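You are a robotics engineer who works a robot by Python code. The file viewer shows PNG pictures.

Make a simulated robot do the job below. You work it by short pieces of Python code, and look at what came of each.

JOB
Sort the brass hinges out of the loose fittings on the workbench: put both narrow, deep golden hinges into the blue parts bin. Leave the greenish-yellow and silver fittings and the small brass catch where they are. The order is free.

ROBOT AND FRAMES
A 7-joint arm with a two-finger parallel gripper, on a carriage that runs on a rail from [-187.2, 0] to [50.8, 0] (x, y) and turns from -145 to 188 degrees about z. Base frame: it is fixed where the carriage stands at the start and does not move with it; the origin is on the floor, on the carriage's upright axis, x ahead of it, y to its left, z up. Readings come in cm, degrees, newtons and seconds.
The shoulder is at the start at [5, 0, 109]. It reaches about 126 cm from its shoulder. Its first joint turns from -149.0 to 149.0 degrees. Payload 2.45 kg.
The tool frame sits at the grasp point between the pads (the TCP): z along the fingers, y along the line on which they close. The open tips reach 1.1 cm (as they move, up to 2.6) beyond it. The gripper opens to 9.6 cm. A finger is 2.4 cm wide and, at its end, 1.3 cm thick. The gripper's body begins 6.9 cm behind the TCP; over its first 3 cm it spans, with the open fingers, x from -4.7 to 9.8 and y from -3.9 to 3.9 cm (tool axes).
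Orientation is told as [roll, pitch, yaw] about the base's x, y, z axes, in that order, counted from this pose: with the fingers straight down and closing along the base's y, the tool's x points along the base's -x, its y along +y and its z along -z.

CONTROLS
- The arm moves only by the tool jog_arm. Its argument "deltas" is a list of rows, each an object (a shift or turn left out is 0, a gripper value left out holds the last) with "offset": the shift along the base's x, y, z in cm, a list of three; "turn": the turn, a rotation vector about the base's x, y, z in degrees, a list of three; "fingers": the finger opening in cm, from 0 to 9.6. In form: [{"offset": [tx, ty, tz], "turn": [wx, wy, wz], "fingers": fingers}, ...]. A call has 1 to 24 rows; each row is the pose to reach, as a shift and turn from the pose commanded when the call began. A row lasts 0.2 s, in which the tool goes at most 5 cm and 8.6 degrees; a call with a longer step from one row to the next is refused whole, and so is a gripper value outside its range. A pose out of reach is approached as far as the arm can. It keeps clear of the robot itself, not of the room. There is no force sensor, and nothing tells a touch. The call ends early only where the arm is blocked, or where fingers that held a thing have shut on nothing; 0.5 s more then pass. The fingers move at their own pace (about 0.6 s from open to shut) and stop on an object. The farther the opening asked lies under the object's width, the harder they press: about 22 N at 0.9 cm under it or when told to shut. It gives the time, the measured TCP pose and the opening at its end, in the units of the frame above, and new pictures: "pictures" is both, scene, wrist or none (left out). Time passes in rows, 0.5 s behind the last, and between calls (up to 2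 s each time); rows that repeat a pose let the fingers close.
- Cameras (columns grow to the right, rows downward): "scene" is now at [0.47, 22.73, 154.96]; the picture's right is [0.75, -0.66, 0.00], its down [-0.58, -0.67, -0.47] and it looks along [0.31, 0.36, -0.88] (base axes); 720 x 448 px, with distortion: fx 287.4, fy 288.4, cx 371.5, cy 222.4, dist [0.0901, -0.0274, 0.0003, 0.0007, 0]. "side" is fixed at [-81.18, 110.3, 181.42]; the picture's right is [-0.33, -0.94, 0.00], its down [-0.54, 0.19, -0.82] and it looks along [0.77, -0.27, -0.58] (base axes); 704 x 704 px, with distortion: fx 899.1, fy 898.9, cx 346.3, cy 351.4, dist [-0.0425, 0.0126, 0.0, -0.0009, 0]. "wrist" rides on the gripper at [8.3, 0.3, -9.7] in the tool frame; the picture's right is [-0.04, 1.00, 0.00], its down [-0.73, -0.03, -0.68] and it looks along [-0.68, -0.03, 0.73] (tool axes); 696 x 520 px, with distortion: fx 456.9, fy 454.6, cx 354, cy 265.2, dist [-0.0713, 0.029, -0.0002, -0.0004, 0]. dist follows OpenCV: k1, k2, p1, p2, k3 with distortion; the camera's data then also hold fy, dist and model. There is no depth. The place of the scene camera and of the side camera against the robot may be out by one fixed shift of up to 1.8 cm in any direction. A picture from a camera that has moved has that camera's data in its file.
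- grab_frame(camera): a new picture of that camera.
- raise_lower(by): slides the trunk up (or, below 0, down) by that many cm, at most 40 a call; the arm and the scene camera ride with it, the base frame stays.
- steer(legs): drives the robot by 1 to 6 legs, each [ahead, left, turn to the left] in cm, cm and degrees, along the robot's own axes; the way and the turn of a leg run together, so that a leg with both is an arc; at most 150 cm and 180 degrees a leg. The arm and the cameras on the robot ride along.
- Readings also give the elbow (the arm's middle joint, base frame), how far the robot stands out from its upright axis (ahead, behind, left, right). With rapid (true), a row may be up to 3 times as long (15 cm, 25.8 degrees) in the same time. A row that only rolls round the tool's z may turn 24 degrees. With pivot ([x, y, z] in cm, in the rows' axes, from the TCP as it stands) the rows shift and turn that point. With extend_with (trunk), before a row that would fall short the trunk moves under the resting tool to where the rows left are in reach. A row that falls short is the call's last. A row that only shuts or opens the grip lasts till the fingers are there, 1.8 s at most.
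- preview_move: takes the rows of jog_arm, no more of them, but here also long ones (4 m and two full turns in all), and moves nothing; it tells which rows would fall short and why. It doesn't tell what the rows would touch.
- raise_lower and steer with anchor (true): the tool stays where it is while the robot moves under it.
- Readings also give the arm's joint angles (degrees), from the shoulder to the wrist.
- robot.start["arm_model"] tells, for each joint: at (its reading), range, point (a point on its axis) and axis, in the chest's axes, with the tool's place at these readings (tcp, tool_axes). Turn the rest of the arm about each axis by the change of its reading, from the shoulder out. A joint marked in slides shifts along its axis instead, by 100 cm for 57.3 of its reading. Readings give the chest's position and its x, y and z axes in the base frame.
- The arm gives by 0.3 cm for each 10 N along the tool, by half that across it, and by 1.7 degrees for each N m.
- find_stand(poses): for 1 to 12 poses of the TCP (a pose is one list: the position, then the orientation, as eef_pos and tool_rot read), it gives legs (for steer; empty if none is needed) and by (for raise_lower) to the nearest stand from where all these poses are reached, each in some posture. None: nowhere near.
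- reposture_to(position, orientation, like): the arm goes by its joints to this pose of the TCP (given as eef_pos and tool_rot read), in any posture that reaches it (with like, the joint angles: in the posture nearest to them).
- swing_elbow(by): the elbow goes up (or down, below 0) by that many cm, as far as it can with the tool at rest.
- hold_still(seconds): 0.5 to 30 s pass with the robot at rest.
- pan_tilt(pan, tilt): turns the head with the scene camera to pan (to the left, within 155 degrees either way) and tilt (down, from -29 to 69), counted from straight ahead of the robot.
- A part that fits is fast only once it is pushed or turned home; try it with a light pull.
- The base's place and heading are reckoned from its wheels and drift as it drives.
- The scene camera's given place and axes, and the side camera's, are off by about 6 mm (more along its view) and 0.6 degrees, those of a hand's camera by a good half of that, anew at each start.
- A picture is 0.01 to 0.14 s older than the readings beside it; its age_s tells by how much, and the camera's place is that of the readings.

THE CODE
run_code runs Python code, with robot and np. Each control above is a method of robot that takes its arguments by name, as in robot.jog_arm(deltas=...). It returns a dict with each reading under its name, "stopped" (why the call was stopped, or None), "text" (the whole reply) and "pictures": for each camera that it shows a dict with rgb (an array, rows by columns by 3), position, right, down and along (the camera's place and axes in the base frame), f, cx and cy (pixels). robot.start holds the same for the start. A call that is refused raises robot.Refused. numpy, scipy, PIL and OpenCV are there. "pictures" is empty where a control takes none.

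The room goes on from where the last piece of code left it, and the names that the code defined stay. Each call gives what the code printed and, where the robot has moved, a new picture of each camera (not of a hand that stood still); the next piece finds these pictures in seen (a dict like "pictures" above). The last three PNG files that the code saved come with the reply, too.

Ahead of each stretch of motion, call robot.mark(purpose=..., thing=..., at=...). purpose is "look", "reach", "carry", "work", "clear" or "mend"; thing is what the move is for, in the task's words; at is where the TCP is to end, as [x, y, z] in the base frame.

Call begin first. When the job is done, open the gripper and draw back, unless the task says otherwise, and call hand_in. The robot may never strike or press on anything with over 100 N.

Request:
begin()

```text
The code runs in /workdir/runs/start0.
time: 0.0
eef_pos: [91.24, 3.85, 112.41]
tool_rot: [0.0, -0.1, 0.0]
width: 9.59
joint angles: [-2.6, 106.3, 11.5, 13.7, 0.0, -106.3, 2.6]
elbow: [81.79, 3.54, 131.42]
trunk travel left (down, up): [-59.5, 11.5]
robot x, y, heading: [-0.09, 0.29, -0.2]
stands out: [95.9, 208.2, 32.4, 21.8]
chest position: [0.06, 0.08, 108.93]
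chest axes: [[1.0, 0.0, 0.0], [0.0, 1.0, 0.0], [0.0, 0.0, 1.0]]
head pan, tilt: [49.0, 61.7]
at 0 s; pictures: scene, wrist, side
```

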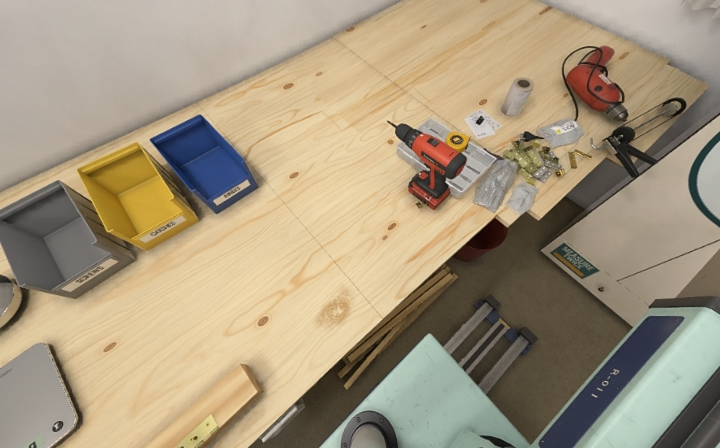

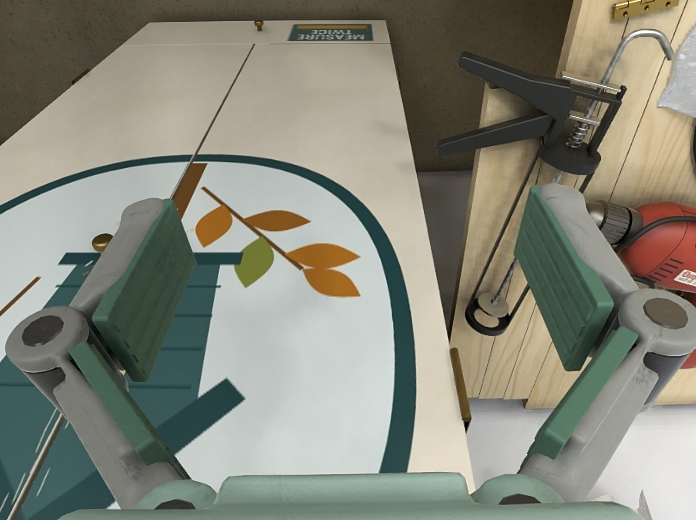

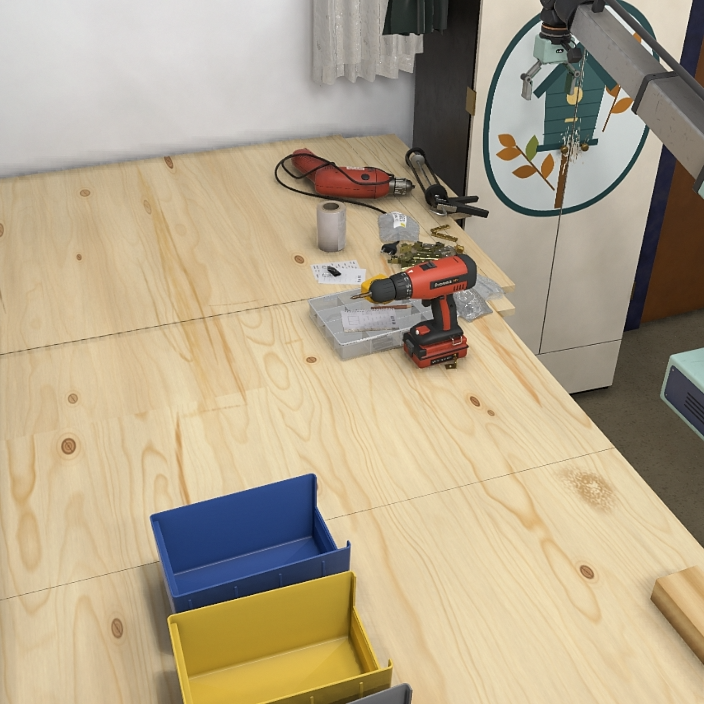

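```python
import cv2, os
from PIL import Image
S=robot.start
print({k:v for k,v in S.items() if k not in('pictures','text')})
for k,p in S['pictures'].items():
    print(k,{a:b for a,b in p.items() if a!='rgb'})
def crop(p,box,s,name):
    im=Image.fromarray(np.asarray(p['rgb']).astype(np.uint8)).crop(box)
    im=im.resize((im.width*s,im.height*s),Image.BICUBIC); im.save(name)
crop(S['pictures']['scene'],(460,90,660,230),6,'a.png')
crop(S['pictures']['side'],(360,190,520,330),7,'b.png')
crop(S['pictures']['wrist'],(540,0,696,120),6,'c.png')
```

```text
{'stopped': None, 'time': 0.0, 'eef_pos': [91.24, 3.85, 112.41], 'tool_rot': [0.0, -0.1, 0.0], 'width': 9.59, 'joint angles': [-2.6, 106.3, 11.5, 13.7, 0.0, -106.3, 2.6], 'elbow': [81.79, 3.54, 131.42], 'trunk travel left (down, up)': [-59.5, 11.5], 'robot x, y, heading': [-0.09, 0.29, -0.2], 'stands out': [95.9, 208.2, 32.4, 21.8], 'chest position': [0.06, 0.08, 108.93], 'chest axes': [[1.0, 0.0, 0.0], [0.0, 1.0, 0.0], [0.0, 0.0, 1.0]], 'head pan, tilt': [49.0, 61.7], 'arm_model': {'at': [-2.62, 106.27, 11.46, 13.71, -0.01, -106.27, 2.62], 'range': [[-147.0, 147.0], [38.0, 138.0], [0.0, 17.0], [0.0, 17.0], [-164.0, 164.0], [-115.0, 115.0], [-172.0, 172.0]], 'point': [[5.0, 0.0, -13.0], [5.0, 0.0, 0.0], [56.79, 2.37, 15.13], [81.65, 3.51, 22.4], [81.65, 3.51, 22.4], [91.24, 3.95, 25.2], [91.24, 3.95, 18.7]], 'axis': [[0.0, 0.0, -1.0], [0.0457, -0.999, 0.0], [0.9589, 0.0439, 0.2802], [0.9589, 0.0439, 0.2802], [0.9589, 0.0439, 0.2802], [0.0457, -0.999, 0.0001], [0.0, -0.0001, -1.0]], 'slides': [False, False, True, True, False, False, False], 'tcp': [91.24, 3.95, 3.54], 'tool_axes': [[-1.0, 0.0, 0.0], [0.0, 1.0, -0.0001], [0.0, -0.0001, -1.0]]}}
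scene {'position': array([  0.47,  22.73, 154.96]), 'right': array([ 0.7549, -0.6558,  0.    ]), 'down': array([-0.5776, -0.665 , -0.4734]), 'along': array([ 0.3105,  0.3574, -0.8808]), 'f': 287.4, 'cx': 371.5, 'cy': 222.4, 'fy': 288.4, 'dist': array([ 0.0901, -0.0274,  0.0003,  0.0007,  0.    ]), 'model': 'radial', 'age_s': 0.055}
wrist {'position': array([ 82.84,   4.16, 122.15]), 'right': array([4.080e-02, 9.992e-01, 2.000e-04]), 'down': array([ 0.7335, -0.0301,  0.6791]), 'along': array([ 0.6785, -0.0277, -0.7341]), 'f': 456.9, 'cx': 354.0, 'cy': 265.2, 'fy': 454.6, 'dist': array([-0.0713,  0.029 , -0.0002, -0.0004,  0.    ]), 'model': 'radial', 'age_s': 0.036}
side {'position': array([-81.18, 110.3 , 181.42]), 'right': array([-0.3305, -0.9438,  0.    ]), 'down': array([-0.543 ,  0.1902, -0.8179]), 'along': array([ 0.7719, -0.2703, -0.5754]), 'f': 899.1, 'cx': 346.3, 'cy': 351.4, 'fy': 898.9, 'dist': array([-0.0425,  0.0126,  0.    , -0.0009,  0.    ]), 'model': 'radial', 'age_s': 0.038}
at 0 s; pictures: a.png, b.png, c.png
```

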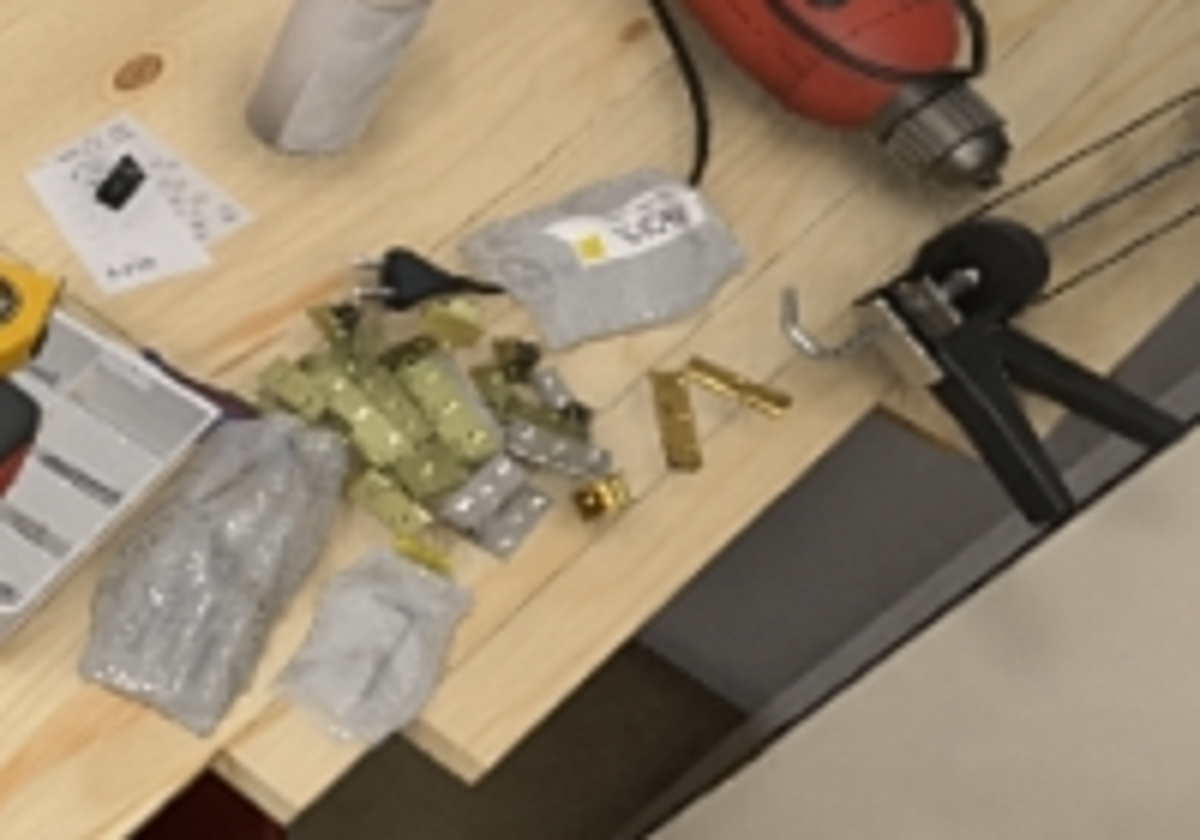

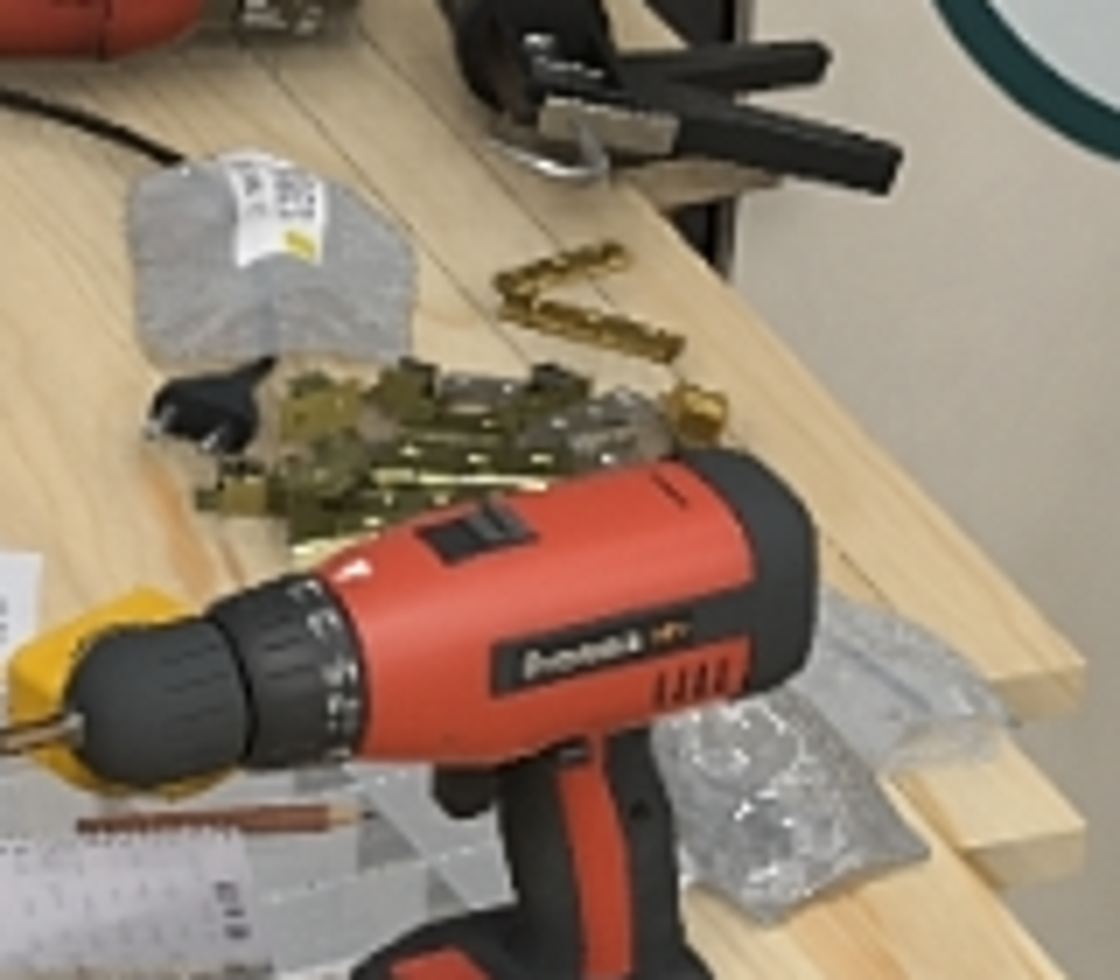

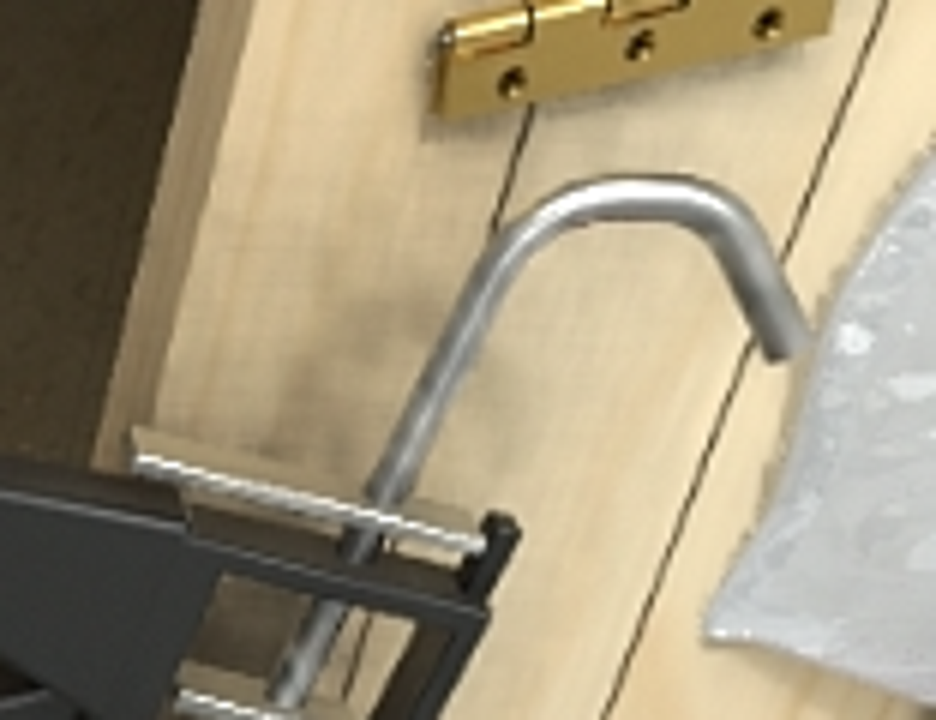

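```python
def ray(p,uv):
    K=np.array([[p['f'],0,p['cx']],[0,p.get('fy',p['f']),p['cy']],[0,0,1.]])
    n=cv2.undistortPointsIter(np.array([[uv]],float),K,np.array(p['dist'],float),None,None,(3,100,1e-9))[0,0] if hasattr(cv2,'undistortPointsIter') else cv2.undistortPoints(np.array([[uv]],float),K,np.array(p['dist'],float))[0,0]
    d=n[0]*np.array(p['right'])+n[1]*np.array(p['down'])+np.array(p['along'])
    return np.array(p['position'],float),d/np.linalg.norm(d)
def tri(*obs):
    A=np.zeros((3,3));b=np.zeros(3);rs=[ray(p,uv) for p,uv in obs]
    for o,d in rs:
        M=np.eye(3)-np.outer(d,d);A+=M;b+=M@o
    X=np.linalg.solve(A,b)
    return X.round(2),[round(float(np.linalg.norm(np.cross(X-o,d))),2) for o,d in rs]
def onz(p,uv,z):
    o,d=ray(p,uv);return (o+d*(z-o[2])/d[2]).round(2)
def proj(p,X):
    K=np.array([[p['f'],0,p['cx']],[0,p.get('fy',p['f']),p['cy']],[0,0,1.]])
    X=np.atleast_2d(X)-np.array(p['position']);Xc=X@np.array([p['right'],p['down'],p['along']]).T
    return cv2.projectPoints(Xc.astype(float),np.zeros(3),np.zeros(3),K,np.array(p['dist'],float))[0][:,0]
sc,sd,wr=[S['pictures'][k] for k in('scene','side','wrist')]
fs=lambda x,y:(460+(x+.5)/6-.5,90+(y+.5)/6-.5)
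fd=lambda x,y:(360+(x+.5)/7-.5,190+(y+.5)/7-.5)
fw=lambda x,y:(540+(x+.5)/6-.5,(y+.5)/6-.5)
print('A1',tri((sc,fs(668,375)),(sd,fd(503,312))))
print('A2',tri((sc,fs(685,468)),(sd,fd(680,350))))
print('B1',tri((sc,fs(690,365)),(sd,fd(500,285))))
print('B2',tri((sc,fs(787,408)),(sd,fd(625,252))),tri((sc,fs(787,408)),(sd,fd(625,252)),(wr,fw(440,75))))
print('hook tip',tri((sc,fs(788,290)),(wr,fw(788,355))))
print('corner',tri((sc,fs(475,765)),(sd,fd(1083,662))))
print('catch',tri((sc,fs(600,497)),(sd,fd(698,410))))
crop(sc,(130,95,280,230),6,'a.png')
crop(sd,(130,460,370,630),4,'b.png')
crop(sc,(370,100,520,230),6,'c.png')
```

```text
A1 (array([88.8 , 29.76, 83.33]), [0.06, 0.06])
A2 (array([83.38, 25.85, 83.93]), [0.04, 0.04])
B1 (array([89.83, 29.4 , 83.7 ]), [0.01, 0.01])
B2 (array([90.24, 24.69, 84.01]), [0.06, 0.06]) (array([92.22, 24.26, 82.83]), [0.55, 0.54, 0.36])
hook tip (array([95.45, 28.77, 85.5 ]), [0.03, 0.03])
corner (array([61.66, 22.55, 83.63]), [0.02, 0.02])
catch (array([78.4 , 27.52, 84.46]), [0.07, 0.07])
at 0 s; pictures: a.png, b.png, c.png
```

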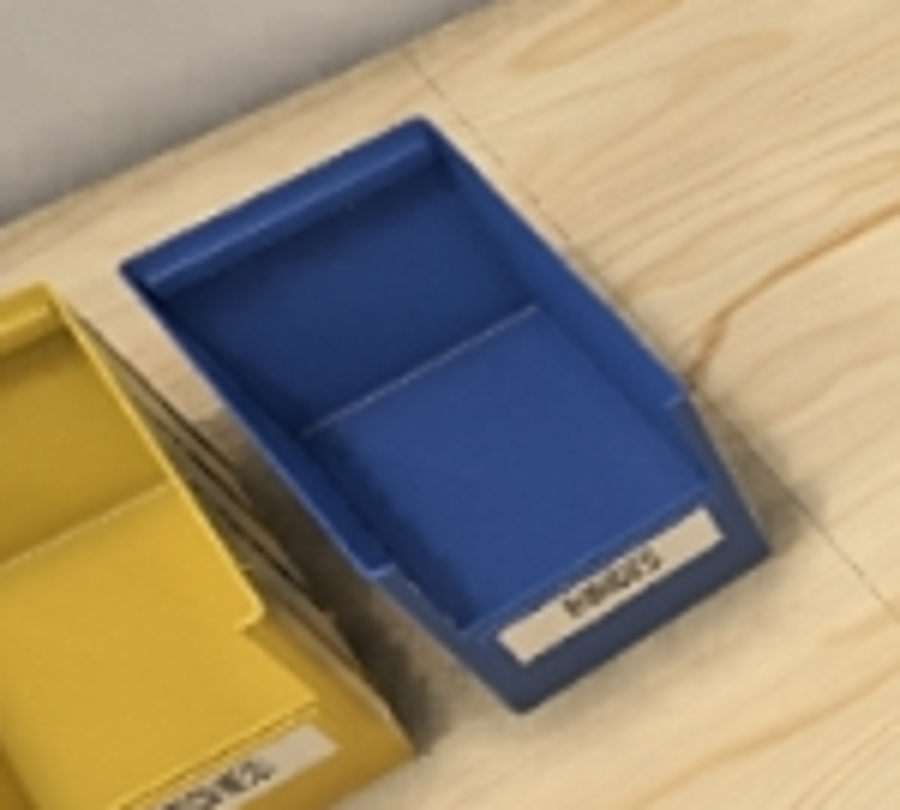

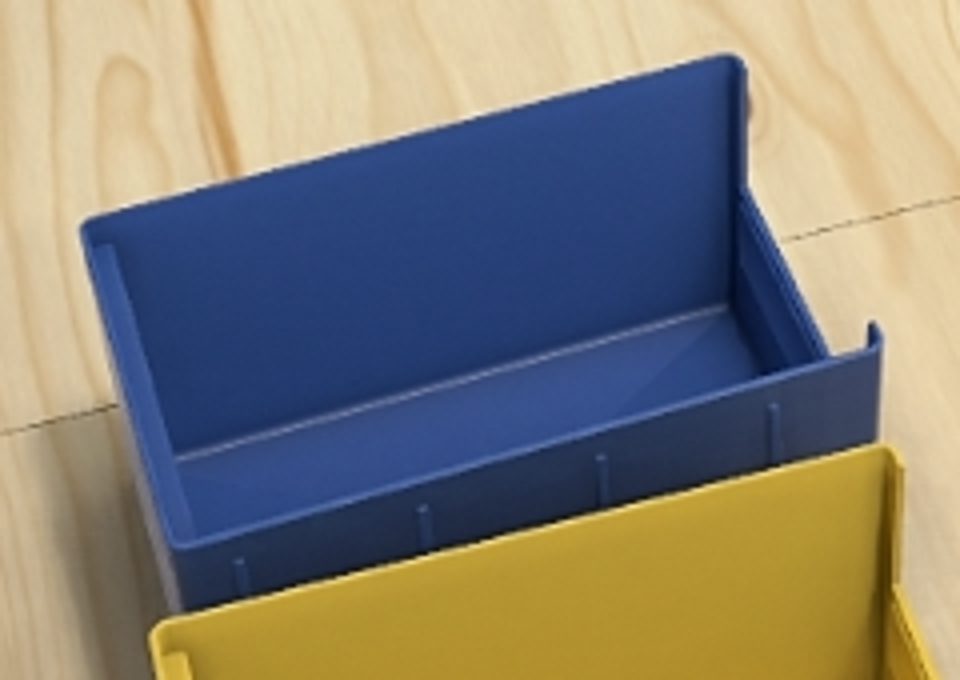

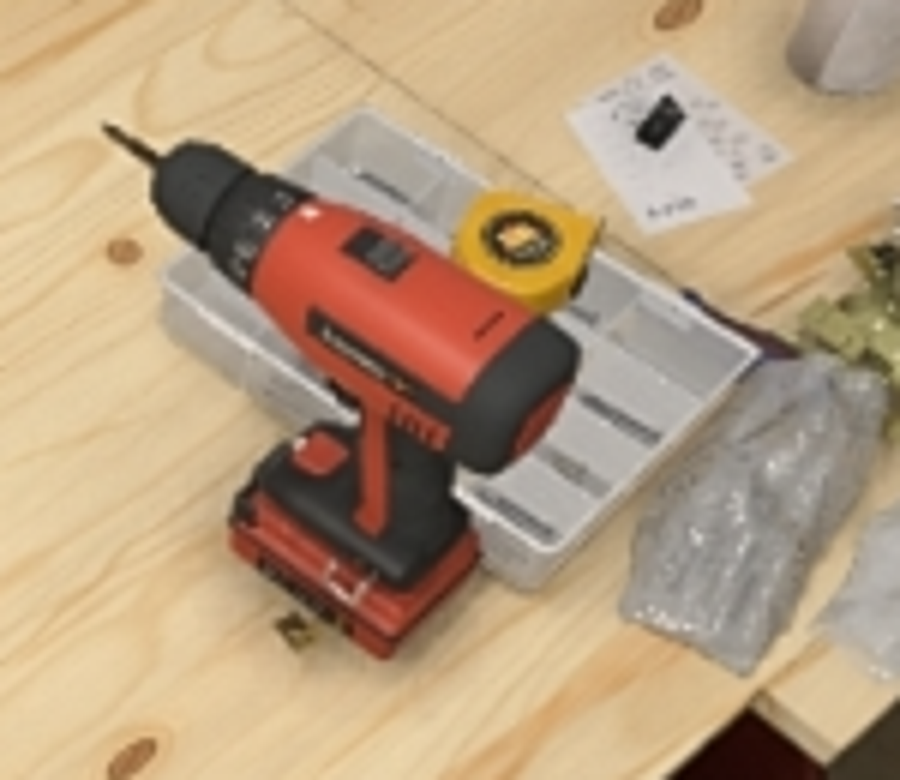

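```python
gs=lambda x,y:(130+(x+.5)/6-.5,95+(y+.5)/6-.5)
gd=lambda x,y:(130+(x+.5)/4-.5,460+(y+.5)/4-.5)
hs=lambda x,y:(370+(x+.5)/6-.5,100+(y+.5)/6-.5)
for n,a,b in[('back +x',(422,117),(83,223)),('back -x',(122,268),(178,548)),('front +x',(688,392),(738,56)),('front -x',(370,575),(880,343)),('floor back +x',(537,306),(140,470))]:
    print(n,tri((sc,gs(*a)),(sd,gd(*b))))
print(onz(sc,gs(770,550),83.3),onz(sc,gs(520,712),83.3))
print('drill switch',tri((sc,hs(378,250)),(sd,fd(478,522))))
print('drill rear slot',tri((sc,hs(490,325)),(sd,fd(668,492))))
print('drill tip',tri((sc,hs(105,127)),(sd,(351,297))))
print('knot',tri((sc,hs(123,251)),(sd,(311,359.5))))
print('knot',tri((sc,hs(132,760)),(sd,(475,401))))
print('knot',tri((sc,(263,321)),(sd,(587,572))))
print('roll',tri((sc,(524,83)),(sd,(331,206))))
for pose in ([87,27,84,0,0,0],[87,27,84,0,0,-55],[87,27,84,0,0,125],[-4,80,90,0,0,0],[-4,80,90,0,0,90],[-4,80,115,0,0,90]):
    print(pose,robot.find_stand(poses=[pose])['text'])
```

```text
back +x (array([  7.9 , 106.67,  94.34]), [0.28, 0.28])
back -x (array([ -6.49, 106.18,  94.14]), [0.23, 0.23])
front +x (array([ 8.67, 83.6 , 94.44]), [0.05, 0.05])
front -x (array([-5.8 , 83.33, 94.43]), [0.15, 0.15])
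floor back +x (array([  7.4 , 106.25,  82.41]), [0.29, 0.29])
[ 8.1  83.34 83.3 ] [-5.37 82.7  83.3 ]
drill switch (array([ 44.47,  50.99, 102.85]), [0.14, 0.14])
drill rear slot (array([ 45.04,  45.52, 102.51]), [0.02, 0.02])
drill tip (array([43.37, 65.72, 99.65]), [0.18, 0.18])
knot (array([50.71, 71.09, 82.76]), [0.1, 0.1])
knot (array([29.44, 47.4 , 82.61]), [0.03, 0.03])
knot (array([-10.95,  49.21,  81.98]), [0.03, 0.03])
roll (array([90.55, 53.71, 93.45]), [0.06, 0.06])
[87, 27, 84, 0, 0, 0] legs: [[7.51, 0.0, 0.0]]
by: 0.0
[87, 27, 84, 0, 0, -55] legs: [[7.51, 0.0, 0.0]]
by: 0.0
[87, 27, 84, 0, 0, 125] legs: [[7.51, 0.0, 0.0]]
by: 0.0
[-4, 80, 90, 0, 0, 0] legs: []
by: 0.0
[-4, 80, 90, 0, 0, 90] legs: []
by: 0.0
[-4, 80, 115, 0, 0, 90] legs: []
by: 10.0
at 0 s; pictures: scene, wrist, side
```

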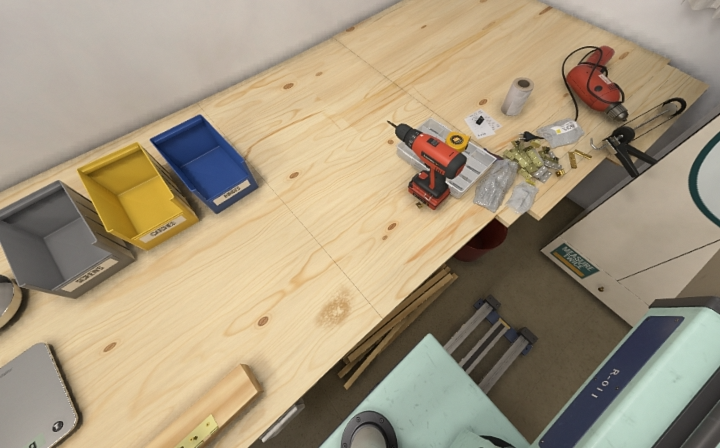

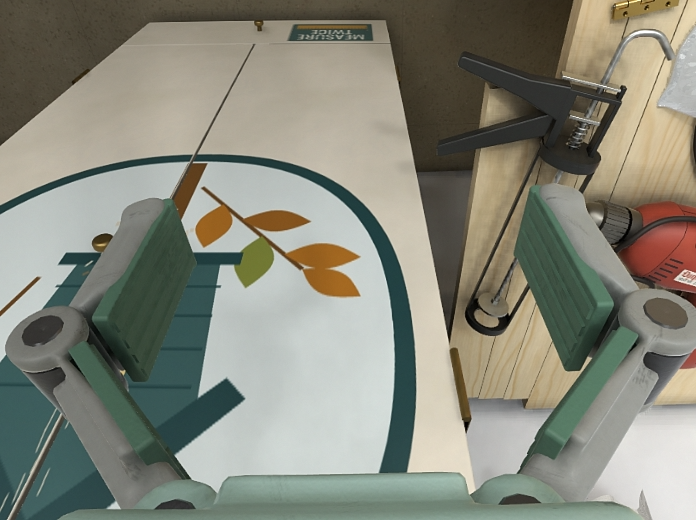

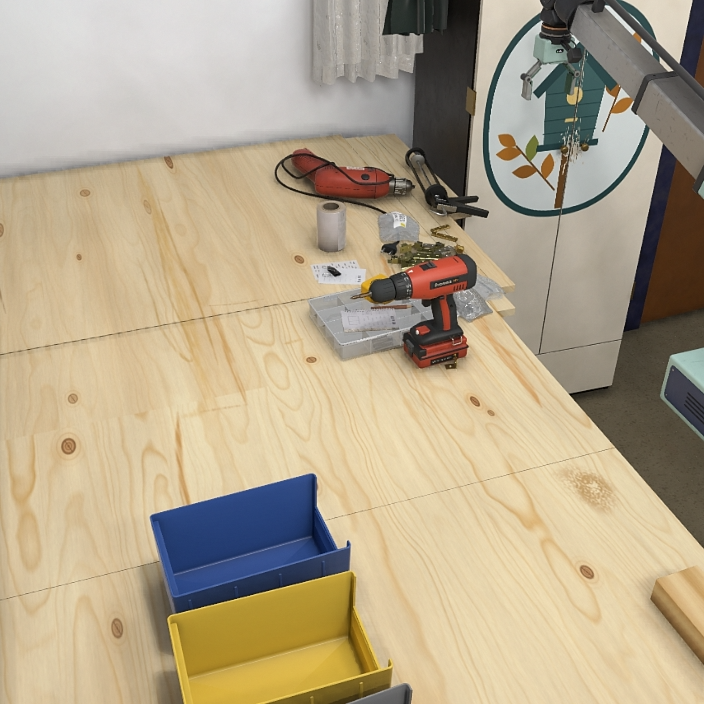

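```python
p0=np.array(S['eef_pos'])
def pv(pts,p0=p0):
    r=robot.preview_move(deltas=[{'offset':list(map(float,np.array(q[:3])-p0)),'turn':[0,0,float(q[3])]} for q in pts]);print(r['text']);print('--');return r
r=pv([[87,27,100,-60],[87,27,84,-60]])
print(r)
pv([[87,27,100,60],[87,27,84,60]])
pv([[91,27,100,90],[91,27,84,90],[91,27,110,90],[70,60,110,90],[40,85,110,90],[1,93,108,90],[1,93,86,90]])
pv([[91,27,100,-90],[91,27,84,-90],[91,27,110,-90],[70,60,110,-60],[40,85,110,-30],[1,93,108,0],[1,93,86,0]])
```

```text
every row is in reach
--
{'stopped': None, 'text': 'every row is in reach', 'every row is in reach': '', 'pictures': {}}
every row is in reach
--
every row is in reach
--
every row is in reach
--
at 0 s; pictures: scene, wrist, side
```

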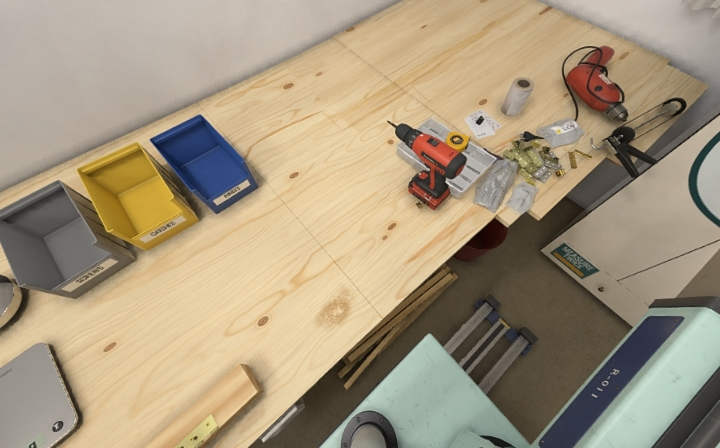

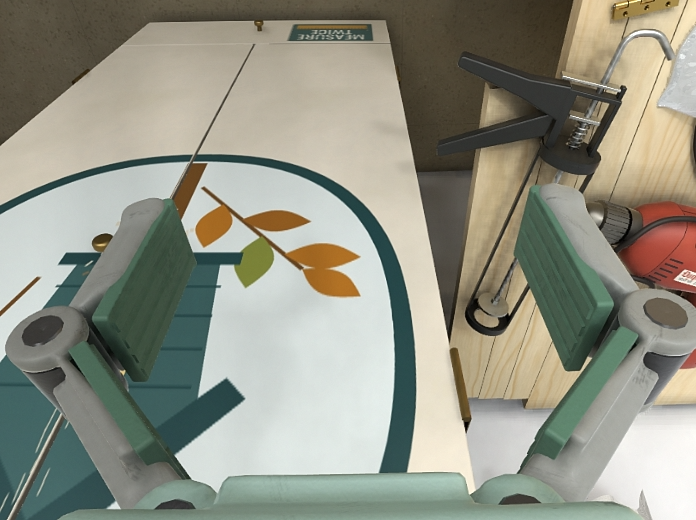

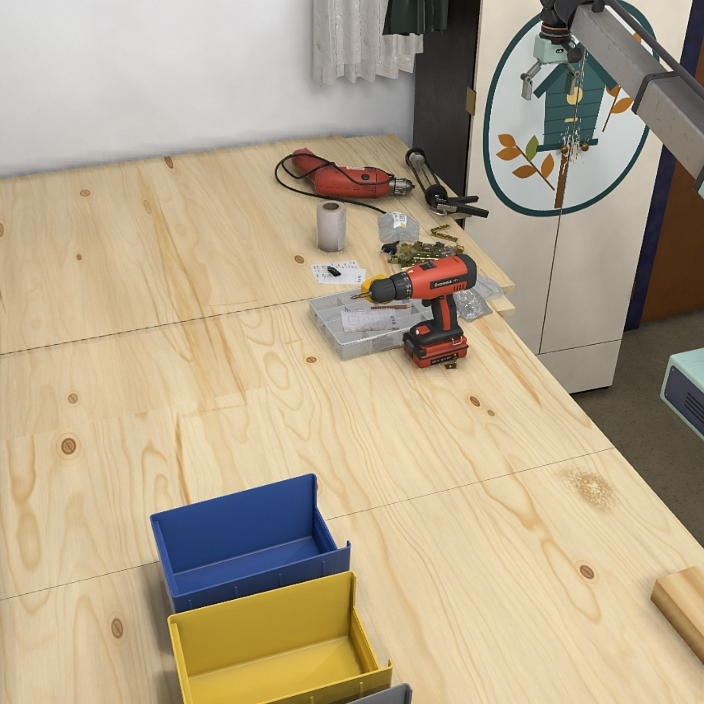

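```python
from scipy.spatial.transform import Rotation as Rot
from scipy.interpolate import CubicSpline, PchipInterpolator
for z in(82.8,83.3):
    print(z,[onz(sc,fs(*q),z) for q in[(668,375),(685,468),(690,365),(787,408)]],[onz(wr,fw(*q),z) for q in[(442,118),(830,35)]])
cmd={'p':p0.copy(),'R':Rot.from_euler('xyz',S['tool_rot'],degrees=True),'w':9.6}
def plan(pts,yaw=None,w=None,vmax=4.0,wmax=7.0,nmin=3,R1=None):
    """rows along a smooth path through pts, easing in and out"""
    P=np.vstack([cmd['p']]+[np.array(q,float) for q in pts])
    s=np.r_[0,np.cumsum(np.linalg.norm(np.diff(P,axis=0),axis=1)+1e-6)]
    f=PchipInterpolator(s,P); ss=np.linspace(0,s[-1],600);D=f(ss)
    L=np.r_[0,np.cumsum(np.linalg.norm(np.diff(D,axis=0),axis=1)+1e-9)]
    if R1 is None: R1=cmd['R'] if yaw is None else Rot.from_euler('z',yaw,degrees=True)
    rv=(R1*cmd['R'].inv()).as_rotvec(degrees=True)
    a=.25;k=1/(1-a)
    n=int(max(nmin,np.ceil(k*L[-1]/vmax),np.ceil(k*np.linalg.norm(rv)/wmax)))
    t=np.linspace(0,1,1001);v=np.minimum(1,np.minimum(t,1-t)/a);u=np.cumsum(v);u/=u[-1]
    out=[]
    for i in range(1,n+1):
        q=np.interp(i/n,t,u)
        out.append((f(np.interp(q*L[-1],L,ss)),Rot.from_rotvec(rv*q,degrees=True)*cmd['R'],None if w is None else w))
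    return out
def rows_of(tr):
    rows=[]
    for p,R,w in tr:
        d={'offset':[float(x) for x in p-cmd['p']],'turn':[float(x) for x in (R*cmd['R'].inv()).as_rotvec(degrees=True)]}
        if w is not None:d['fingers']=float(w)
        rows.append(d)
    return rows
def run(tr,pictures=None):
    for i in range(0,len(tr),24):
        ch=tr[i:i+24];kw={}
        if pictures and i+24>=len(tr):kw['pictures']=pictures
        r=robot.jog_arm(deltas=rows_of(ch),**kw)
        cmd['p']=np.array(ch[-1][0]);cmd['R']=ch[-1][1]
        print(len(ch),'rows',{k:r.get(k) for k in('stopped','time','eef_pos','tool_rot','width','joint angles')})
        if r['stopped']:
            print(r['text']);raise RuntimeError('stopped')
    return r
tgt=[87,27.5,95]
robot.mark(purpose='reach',thing='first brass hinge',at=[87.5,27.7,85])
r=run(plan([[88.5,20,104],tgt],yaw=40,w=4.5))
```

```text
82.8 [array([89.54, 29.84, 82.8 ]), array([84.76, 25.91, 82.8 ]), array([90.94, 29.48, 82.8 ]), array([91.86, 24.74, 82.8 ])] [array([93.13, 24.52, 82.8 ]), array([92.23, 29.37, 82.8 ])]
83.3 [array([88.92, 29.79, 83.3 ]), array([84.17, 25.89, 83.3 ]), array([90.31, 29.44, 83.3 ]), array([91.22, 24.73, 83.3 ])] [array([93.  , 24.27, 83.3 ]), array([92.11, 29.05, 83.3 ])]
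11 rows {'stopped': None, 'time': 2.8, 'eef_pos': [87.16, 27.82, 94.96], 'tool_rot': [-0.3, 0.2, 39.9], 'width': 4.47, 'joint angles': [-18.8, 95.0, 10.7, 12.8, -0.3, -95.1, -21.2]}
at 3 s; pictures: scene, wrist, side
```

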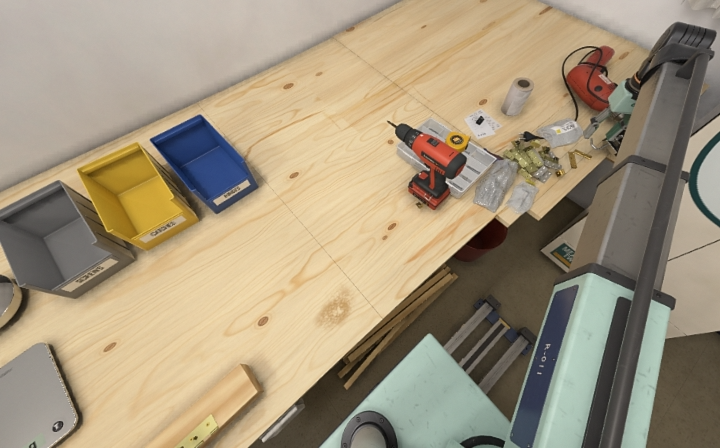

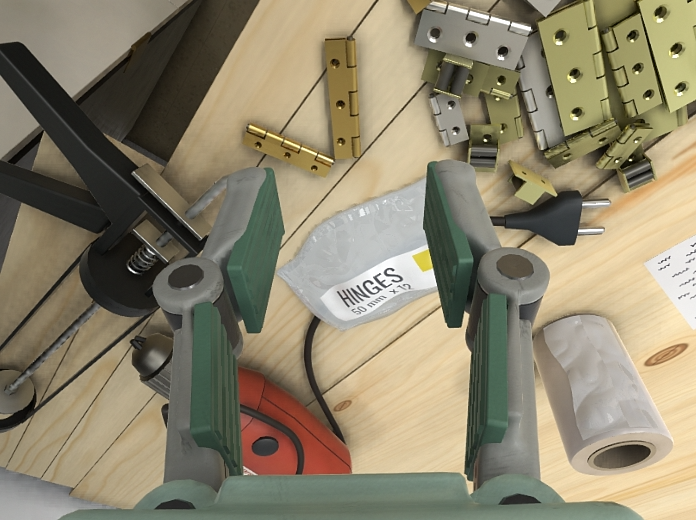

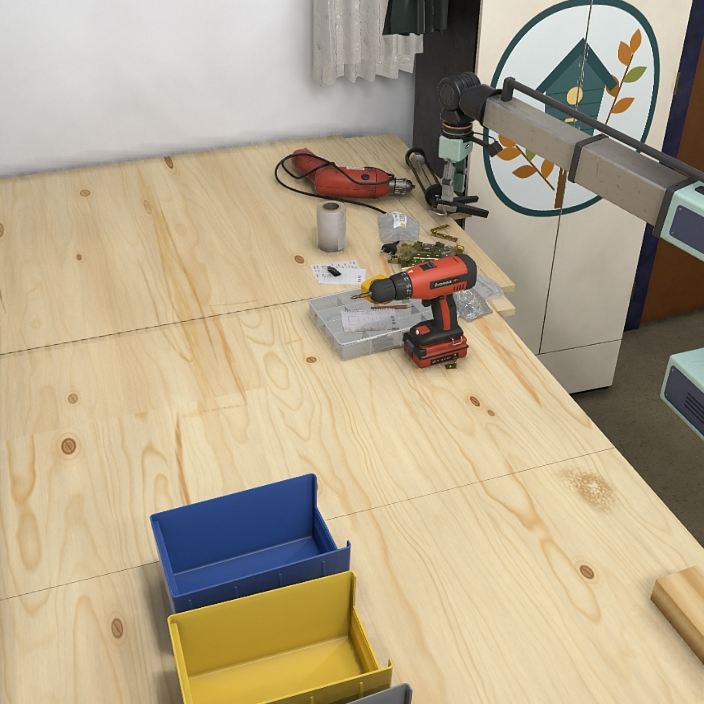

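```python
w1=seen['wrist'];print({a:b for a,b in w1.items() if a!='rgb'});print(r['text'])
crop(w1,(225,25,385,185),6,'a.png')
crop(wr,(596,0,696,120),9,'b.png')
crop(w1,(100,150,320,320),5,'c.png')
```

```text
{'position': array([ 80.45,  22.87, 104.54]), 'right': array([-0.6113,  0.7914, -0.0059]), 'down': array([0.5809, 0.4537, 0.6757]), 'along': array([ 0.5375,  0.4095, -0.7372]), 'f': 456.9, 'cx': 354.0, 'cy': 265.2, 'fy': 454.6, 'dist': array([-0.0713,  0.029 , -0.0002, -0.0004,  0.    ]), 'model': 'radial', 'age_s': 0.048}
time: 2.8
eef_pos: [87.16, 27.82, 94.96]
tool_rot: [-0.3, 0.2, 39.9]
width: 4.47
joint angles: [-18.8, 95.0, 10.7, 12.8, -0.3, -95.1, -21.2]
elbow: [77.57, 24.83, 115.61]
joints allow a turn about the tool's z of: [190.0, -150.0]
trunk travel left (down, up): [-59.5, 11.5]
robot x, y, heading: [-0.09, 0.29, -0.2]
stands out: [91.8, 208.2, 32.7, 21.9]
chest position: [0.06, 0.08, 108.93]
chest axes: [[1.0, 0.0, 0.0], [0.0, 1.0, 0.0], [0.0, 0.0, 1.0]]
head pan, tilt: [49.0, 61.7]
at 3 s; pictures: a.png, b.png, c.png
```

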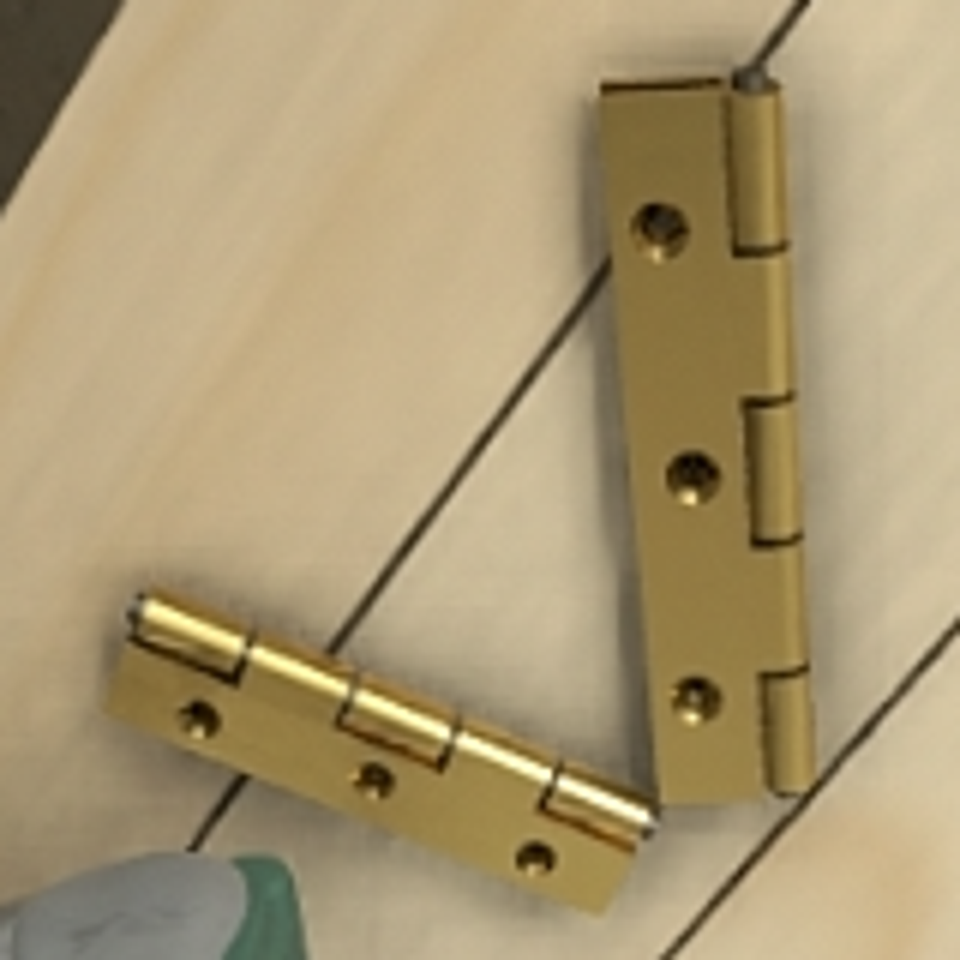

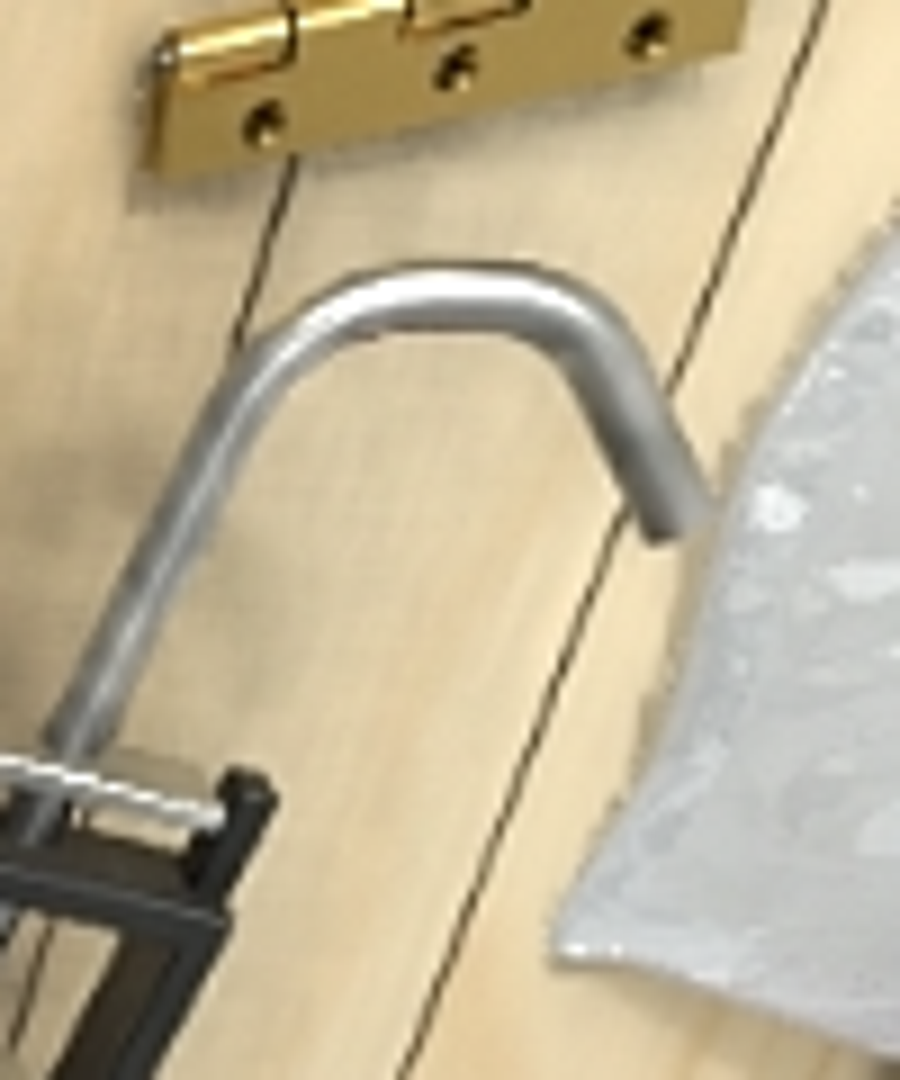

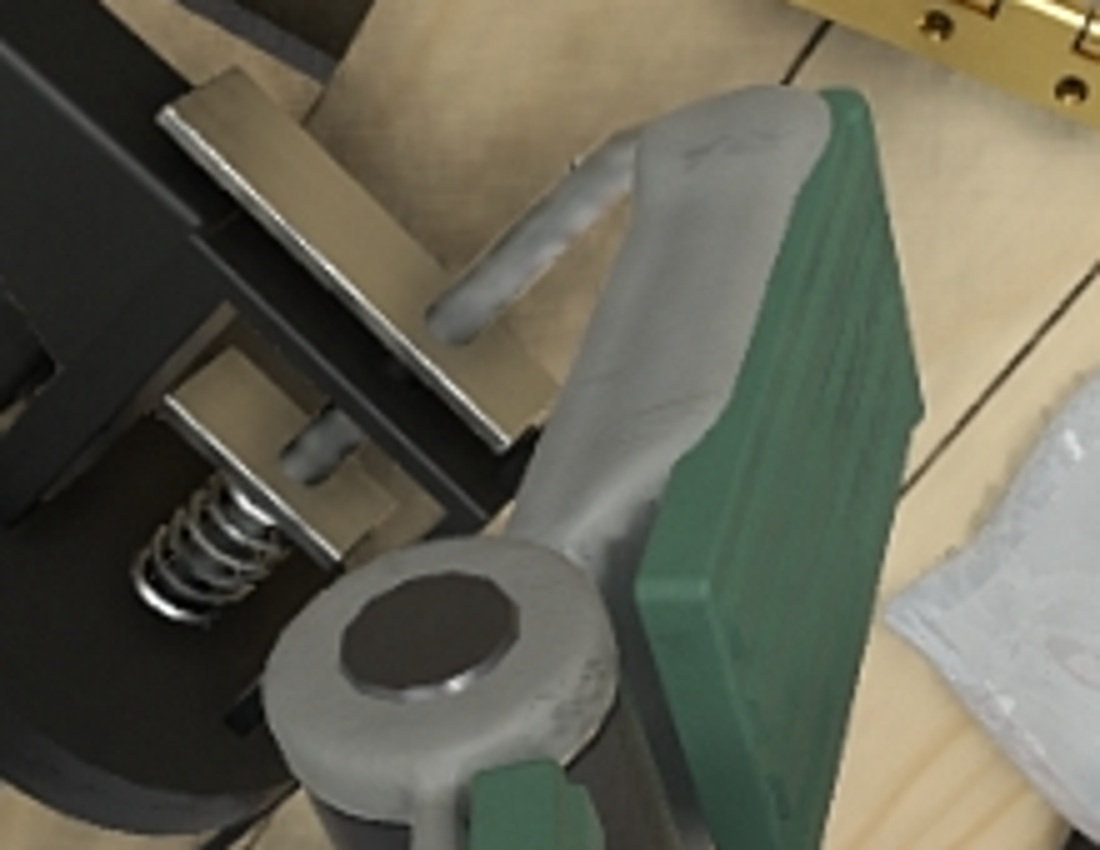

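```python
def cf(x0,y0,s): return lambda x,y:(x0+(x+.5)/s-.5,y0+(y+.5)/s-.5)
a1=cf(225,25,6);b0=cf(596,0,9);c1=cf(100,150,5)
pairs=[('h1',a1(199,720),b0(264,124)),('h2',a1(373,779),b0(456,69)),('h3',a1(535,859),b0(648,35)),('c1',a1(104,708),b0(160,180)),('c2',a1(603,914),b0(742,48)),('bag',c1(886,612),b0(553,958)),('plate',c1(503,447),b0(222,818)),('plate2',c1(162,112),fw(135,462)),('handle',(0,43),(462,52))]
for n,u,v in pairs:print(n,tri((w1,u),(wr,v)))
for z in(82.3,82.8,83.3):
    A=np.array([onz(w1,a1(*q),z) for q in[(601,90),(783,88),(815,793),(660,803)]])
    B=np.array([onz(w1,a1(*q),z) for q in[(104,708),(150,590),(660,800),(603,914)]])
    for Q in(A,B):
        d=(Q[2]+Q[3]-Q[0]-Q[1])/2
        print(z,Q[:,:2].tolist(),Q.mean(0).round(2),'len',np.linalg.norm(d).round(2),'wid',np.linalg.norm(Q[0]-Q[1]).round(2),np.linalg.norm(Q[2]-Q[3]).round(2),'yaw',np.degrees(np.arctan2(d[1],d[0])).round(1))
# finger tips in tool frame
Rt0=Rot.from_euler('xyz',r['tool_rot'],degrees=True).as_matrix()@np.diag([-1,1,-1.])
def toolray(p,rr,uv):
    Rt=Rot.from_euler('xyz',rr['tool_rot'],degrees=True).as_matrix()@np.diag([-1,1,-1.])
    o,d=ray(p,uv);return Rt.T@(o-np.array(rr['eef_pos'])),Rt.T@d
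for p,rr,L in[(w1,r,[((273,169),-1),((284.5,232),-1),((428,163),1),((423,226),1),((261,332),-1),((448,327),1)]),(wr,S,[((175,200),-1),((196,260),-1),((531,187),1),((514,250),1)])]:
    for uv,sg in L:
        o,d=toolray(p,rr,uv);print(uv,(o+d*(sg*rr['width']/2-o[1])/d[1]).round(2),[(o+d*(x-o[0])/d[0]).round(2) for x in(1.1,-1.1)])
```

```text
h1 (array([92.96, 25.78, 82.03]), [0.07, 0.07])
h2 (array([92.53, 27.36, 82.03]), [0.05, 0.05])
h3 (array([92.29, 29.  , 82.05]), [0.06, 0.06])
c1 (array([93.44, 25.05, 81.91]), [0.07, 0.07])
c2 (array([92.39, 29.85, 82.09]), [0.04, 0.04])
bag (array([101.12,  31.87,  81.48]), [0.04, 0.04])
plate (array([98.04, 25.68, 85.32]), [0.06, 0.06])
plate2 (array([97.28, 21.05, 83.98]), [0.05, 0.05])
handle (array([95.98, 12.98, 81.52]), [0.18, 0.18])
82.3 [[86.31, 25.54], [85.45, 26.63], [90.09, 30.59], [91.04, 29.54]] [88.22 28.08 82.3 ] len 6.15 wid 1.39 1.42 yaw 40.3
82.3 [[93.28, 25.05], [92.04, 24.83], [91.01, 29.52], [92.31, 29.81]] [92.16 27.3  82.3 ] len 4.83 wid 1.26 1.33 yaw 101.9
82.8 [[86.18, 25.48], [85.34, 26.55], [89.87, 30.41], [90.8, 29.39]] [88.05 27.96 82.8 ] len 6.0 wid 1.36 1.38 yaw 40.3
82.8 [[93.0, 25.0], [91.78, 24.78], [90.77, 29.37], [92.04, 29.65]] [91.9 27.2 82.8] len 4.72 wid 1.24 1.3 yaw 102.0
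83.3 [[86.05, 25.42], [85.23, 26.46], [89.66, 30.24], [90.56, 29.24]] [87.88 27.84 83.3 ] len 5.87 wid 1.32 1.35 yaw 40.4
83.3 [[92.71, 24.95], [91.52, 24.74], [90.54, 29.22], [91.78, 29.5]] [91.64 27.1  83.3 ] len 4.61 wid 1.21 1.27 yaw 101.9
(273, 169) [ 1.39 -2.24  2.35] [array([ 1.1 , -2.35,  2.84]), array([-1.1, -3.2,  6.6])]
(284.5, 232) [-1.04 -2.24  2.38] [array([ 1.1 , -1.62, -0.34]), array([-1.1 , -2.25,  2.45])]
(428, 163) [1.88 2.24 1.55] [array([1.1 , 2.45, 2.89]), array([-1.1 ,  3.06,  6.67])]
(423, 226) [-0.33  2.24  1.57] [array([ 1.1 ,  1.94, -0.26]), array([-1.1 ,  2.39,  2.55])]
(261, 332) [-0.55 -2.24 -2.29] [array([ 1.1 , -1.74, -3.63]), array([-1.1 , -2.4 , -1.84])]
(448, 327) [ 0.41  2.24 -3.06] [array([ 1.1 ,  2.08, -3.62]), array([-1.1 ,  2.57, -1.82])]
(175, 200) [ 1.63 -4.8   0.4 ] [array([ 1.1 , -5.2 ,  1.19]), array([-1.1 , -6.86,  4.5 ])]
(196, 260) [-0.51 -4.8   0.35] [array([ 1.1 , -3.87, -1.49]), array([-1.1 , -5.13,  1.01])]
(531, 187) [1.52 4.8  0.6 ] [array([1.1 , 5.07, 1.24]), array([-1.1 ,  6.51,  4.56])]
(514, 250) [-0.78  4.8   0.66] [array([ 1.1 ,  3.87, -1.48]), array([-1.1 ,  4.95,  1.03])]
at 3 s; pictures: none, as the robot has not moved
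```

```python
def multi(items,name):
    ims=[]
    for p,box,s in items:
        im=Image.fromarray(np.asarray(p['rgb']).astype(np.uint8)).crop(box);ims.append(im.resize((im.width*s,im.height*s),Image.BICUBIC))
    o=Image.new('RGB',(sum(i.width for i in ims),max(i.height for i in ims)));x=0
    for i in ims:o.paste(i,(x,0));x+=i.width
    o.save(name)
r1=r
multi([(w1,(200,150,300,340),5),(w1,(410,150,510,340),5)],'a.png')
multi([(wr,(85,175,205,390),5),(wr,(505,175,625,390),5)],'b.png')
crop(seen['side'],(410,120,510,250),8,'c.png')
```

```text
at 3 s; pictures: a.png, b.png, c.png
```

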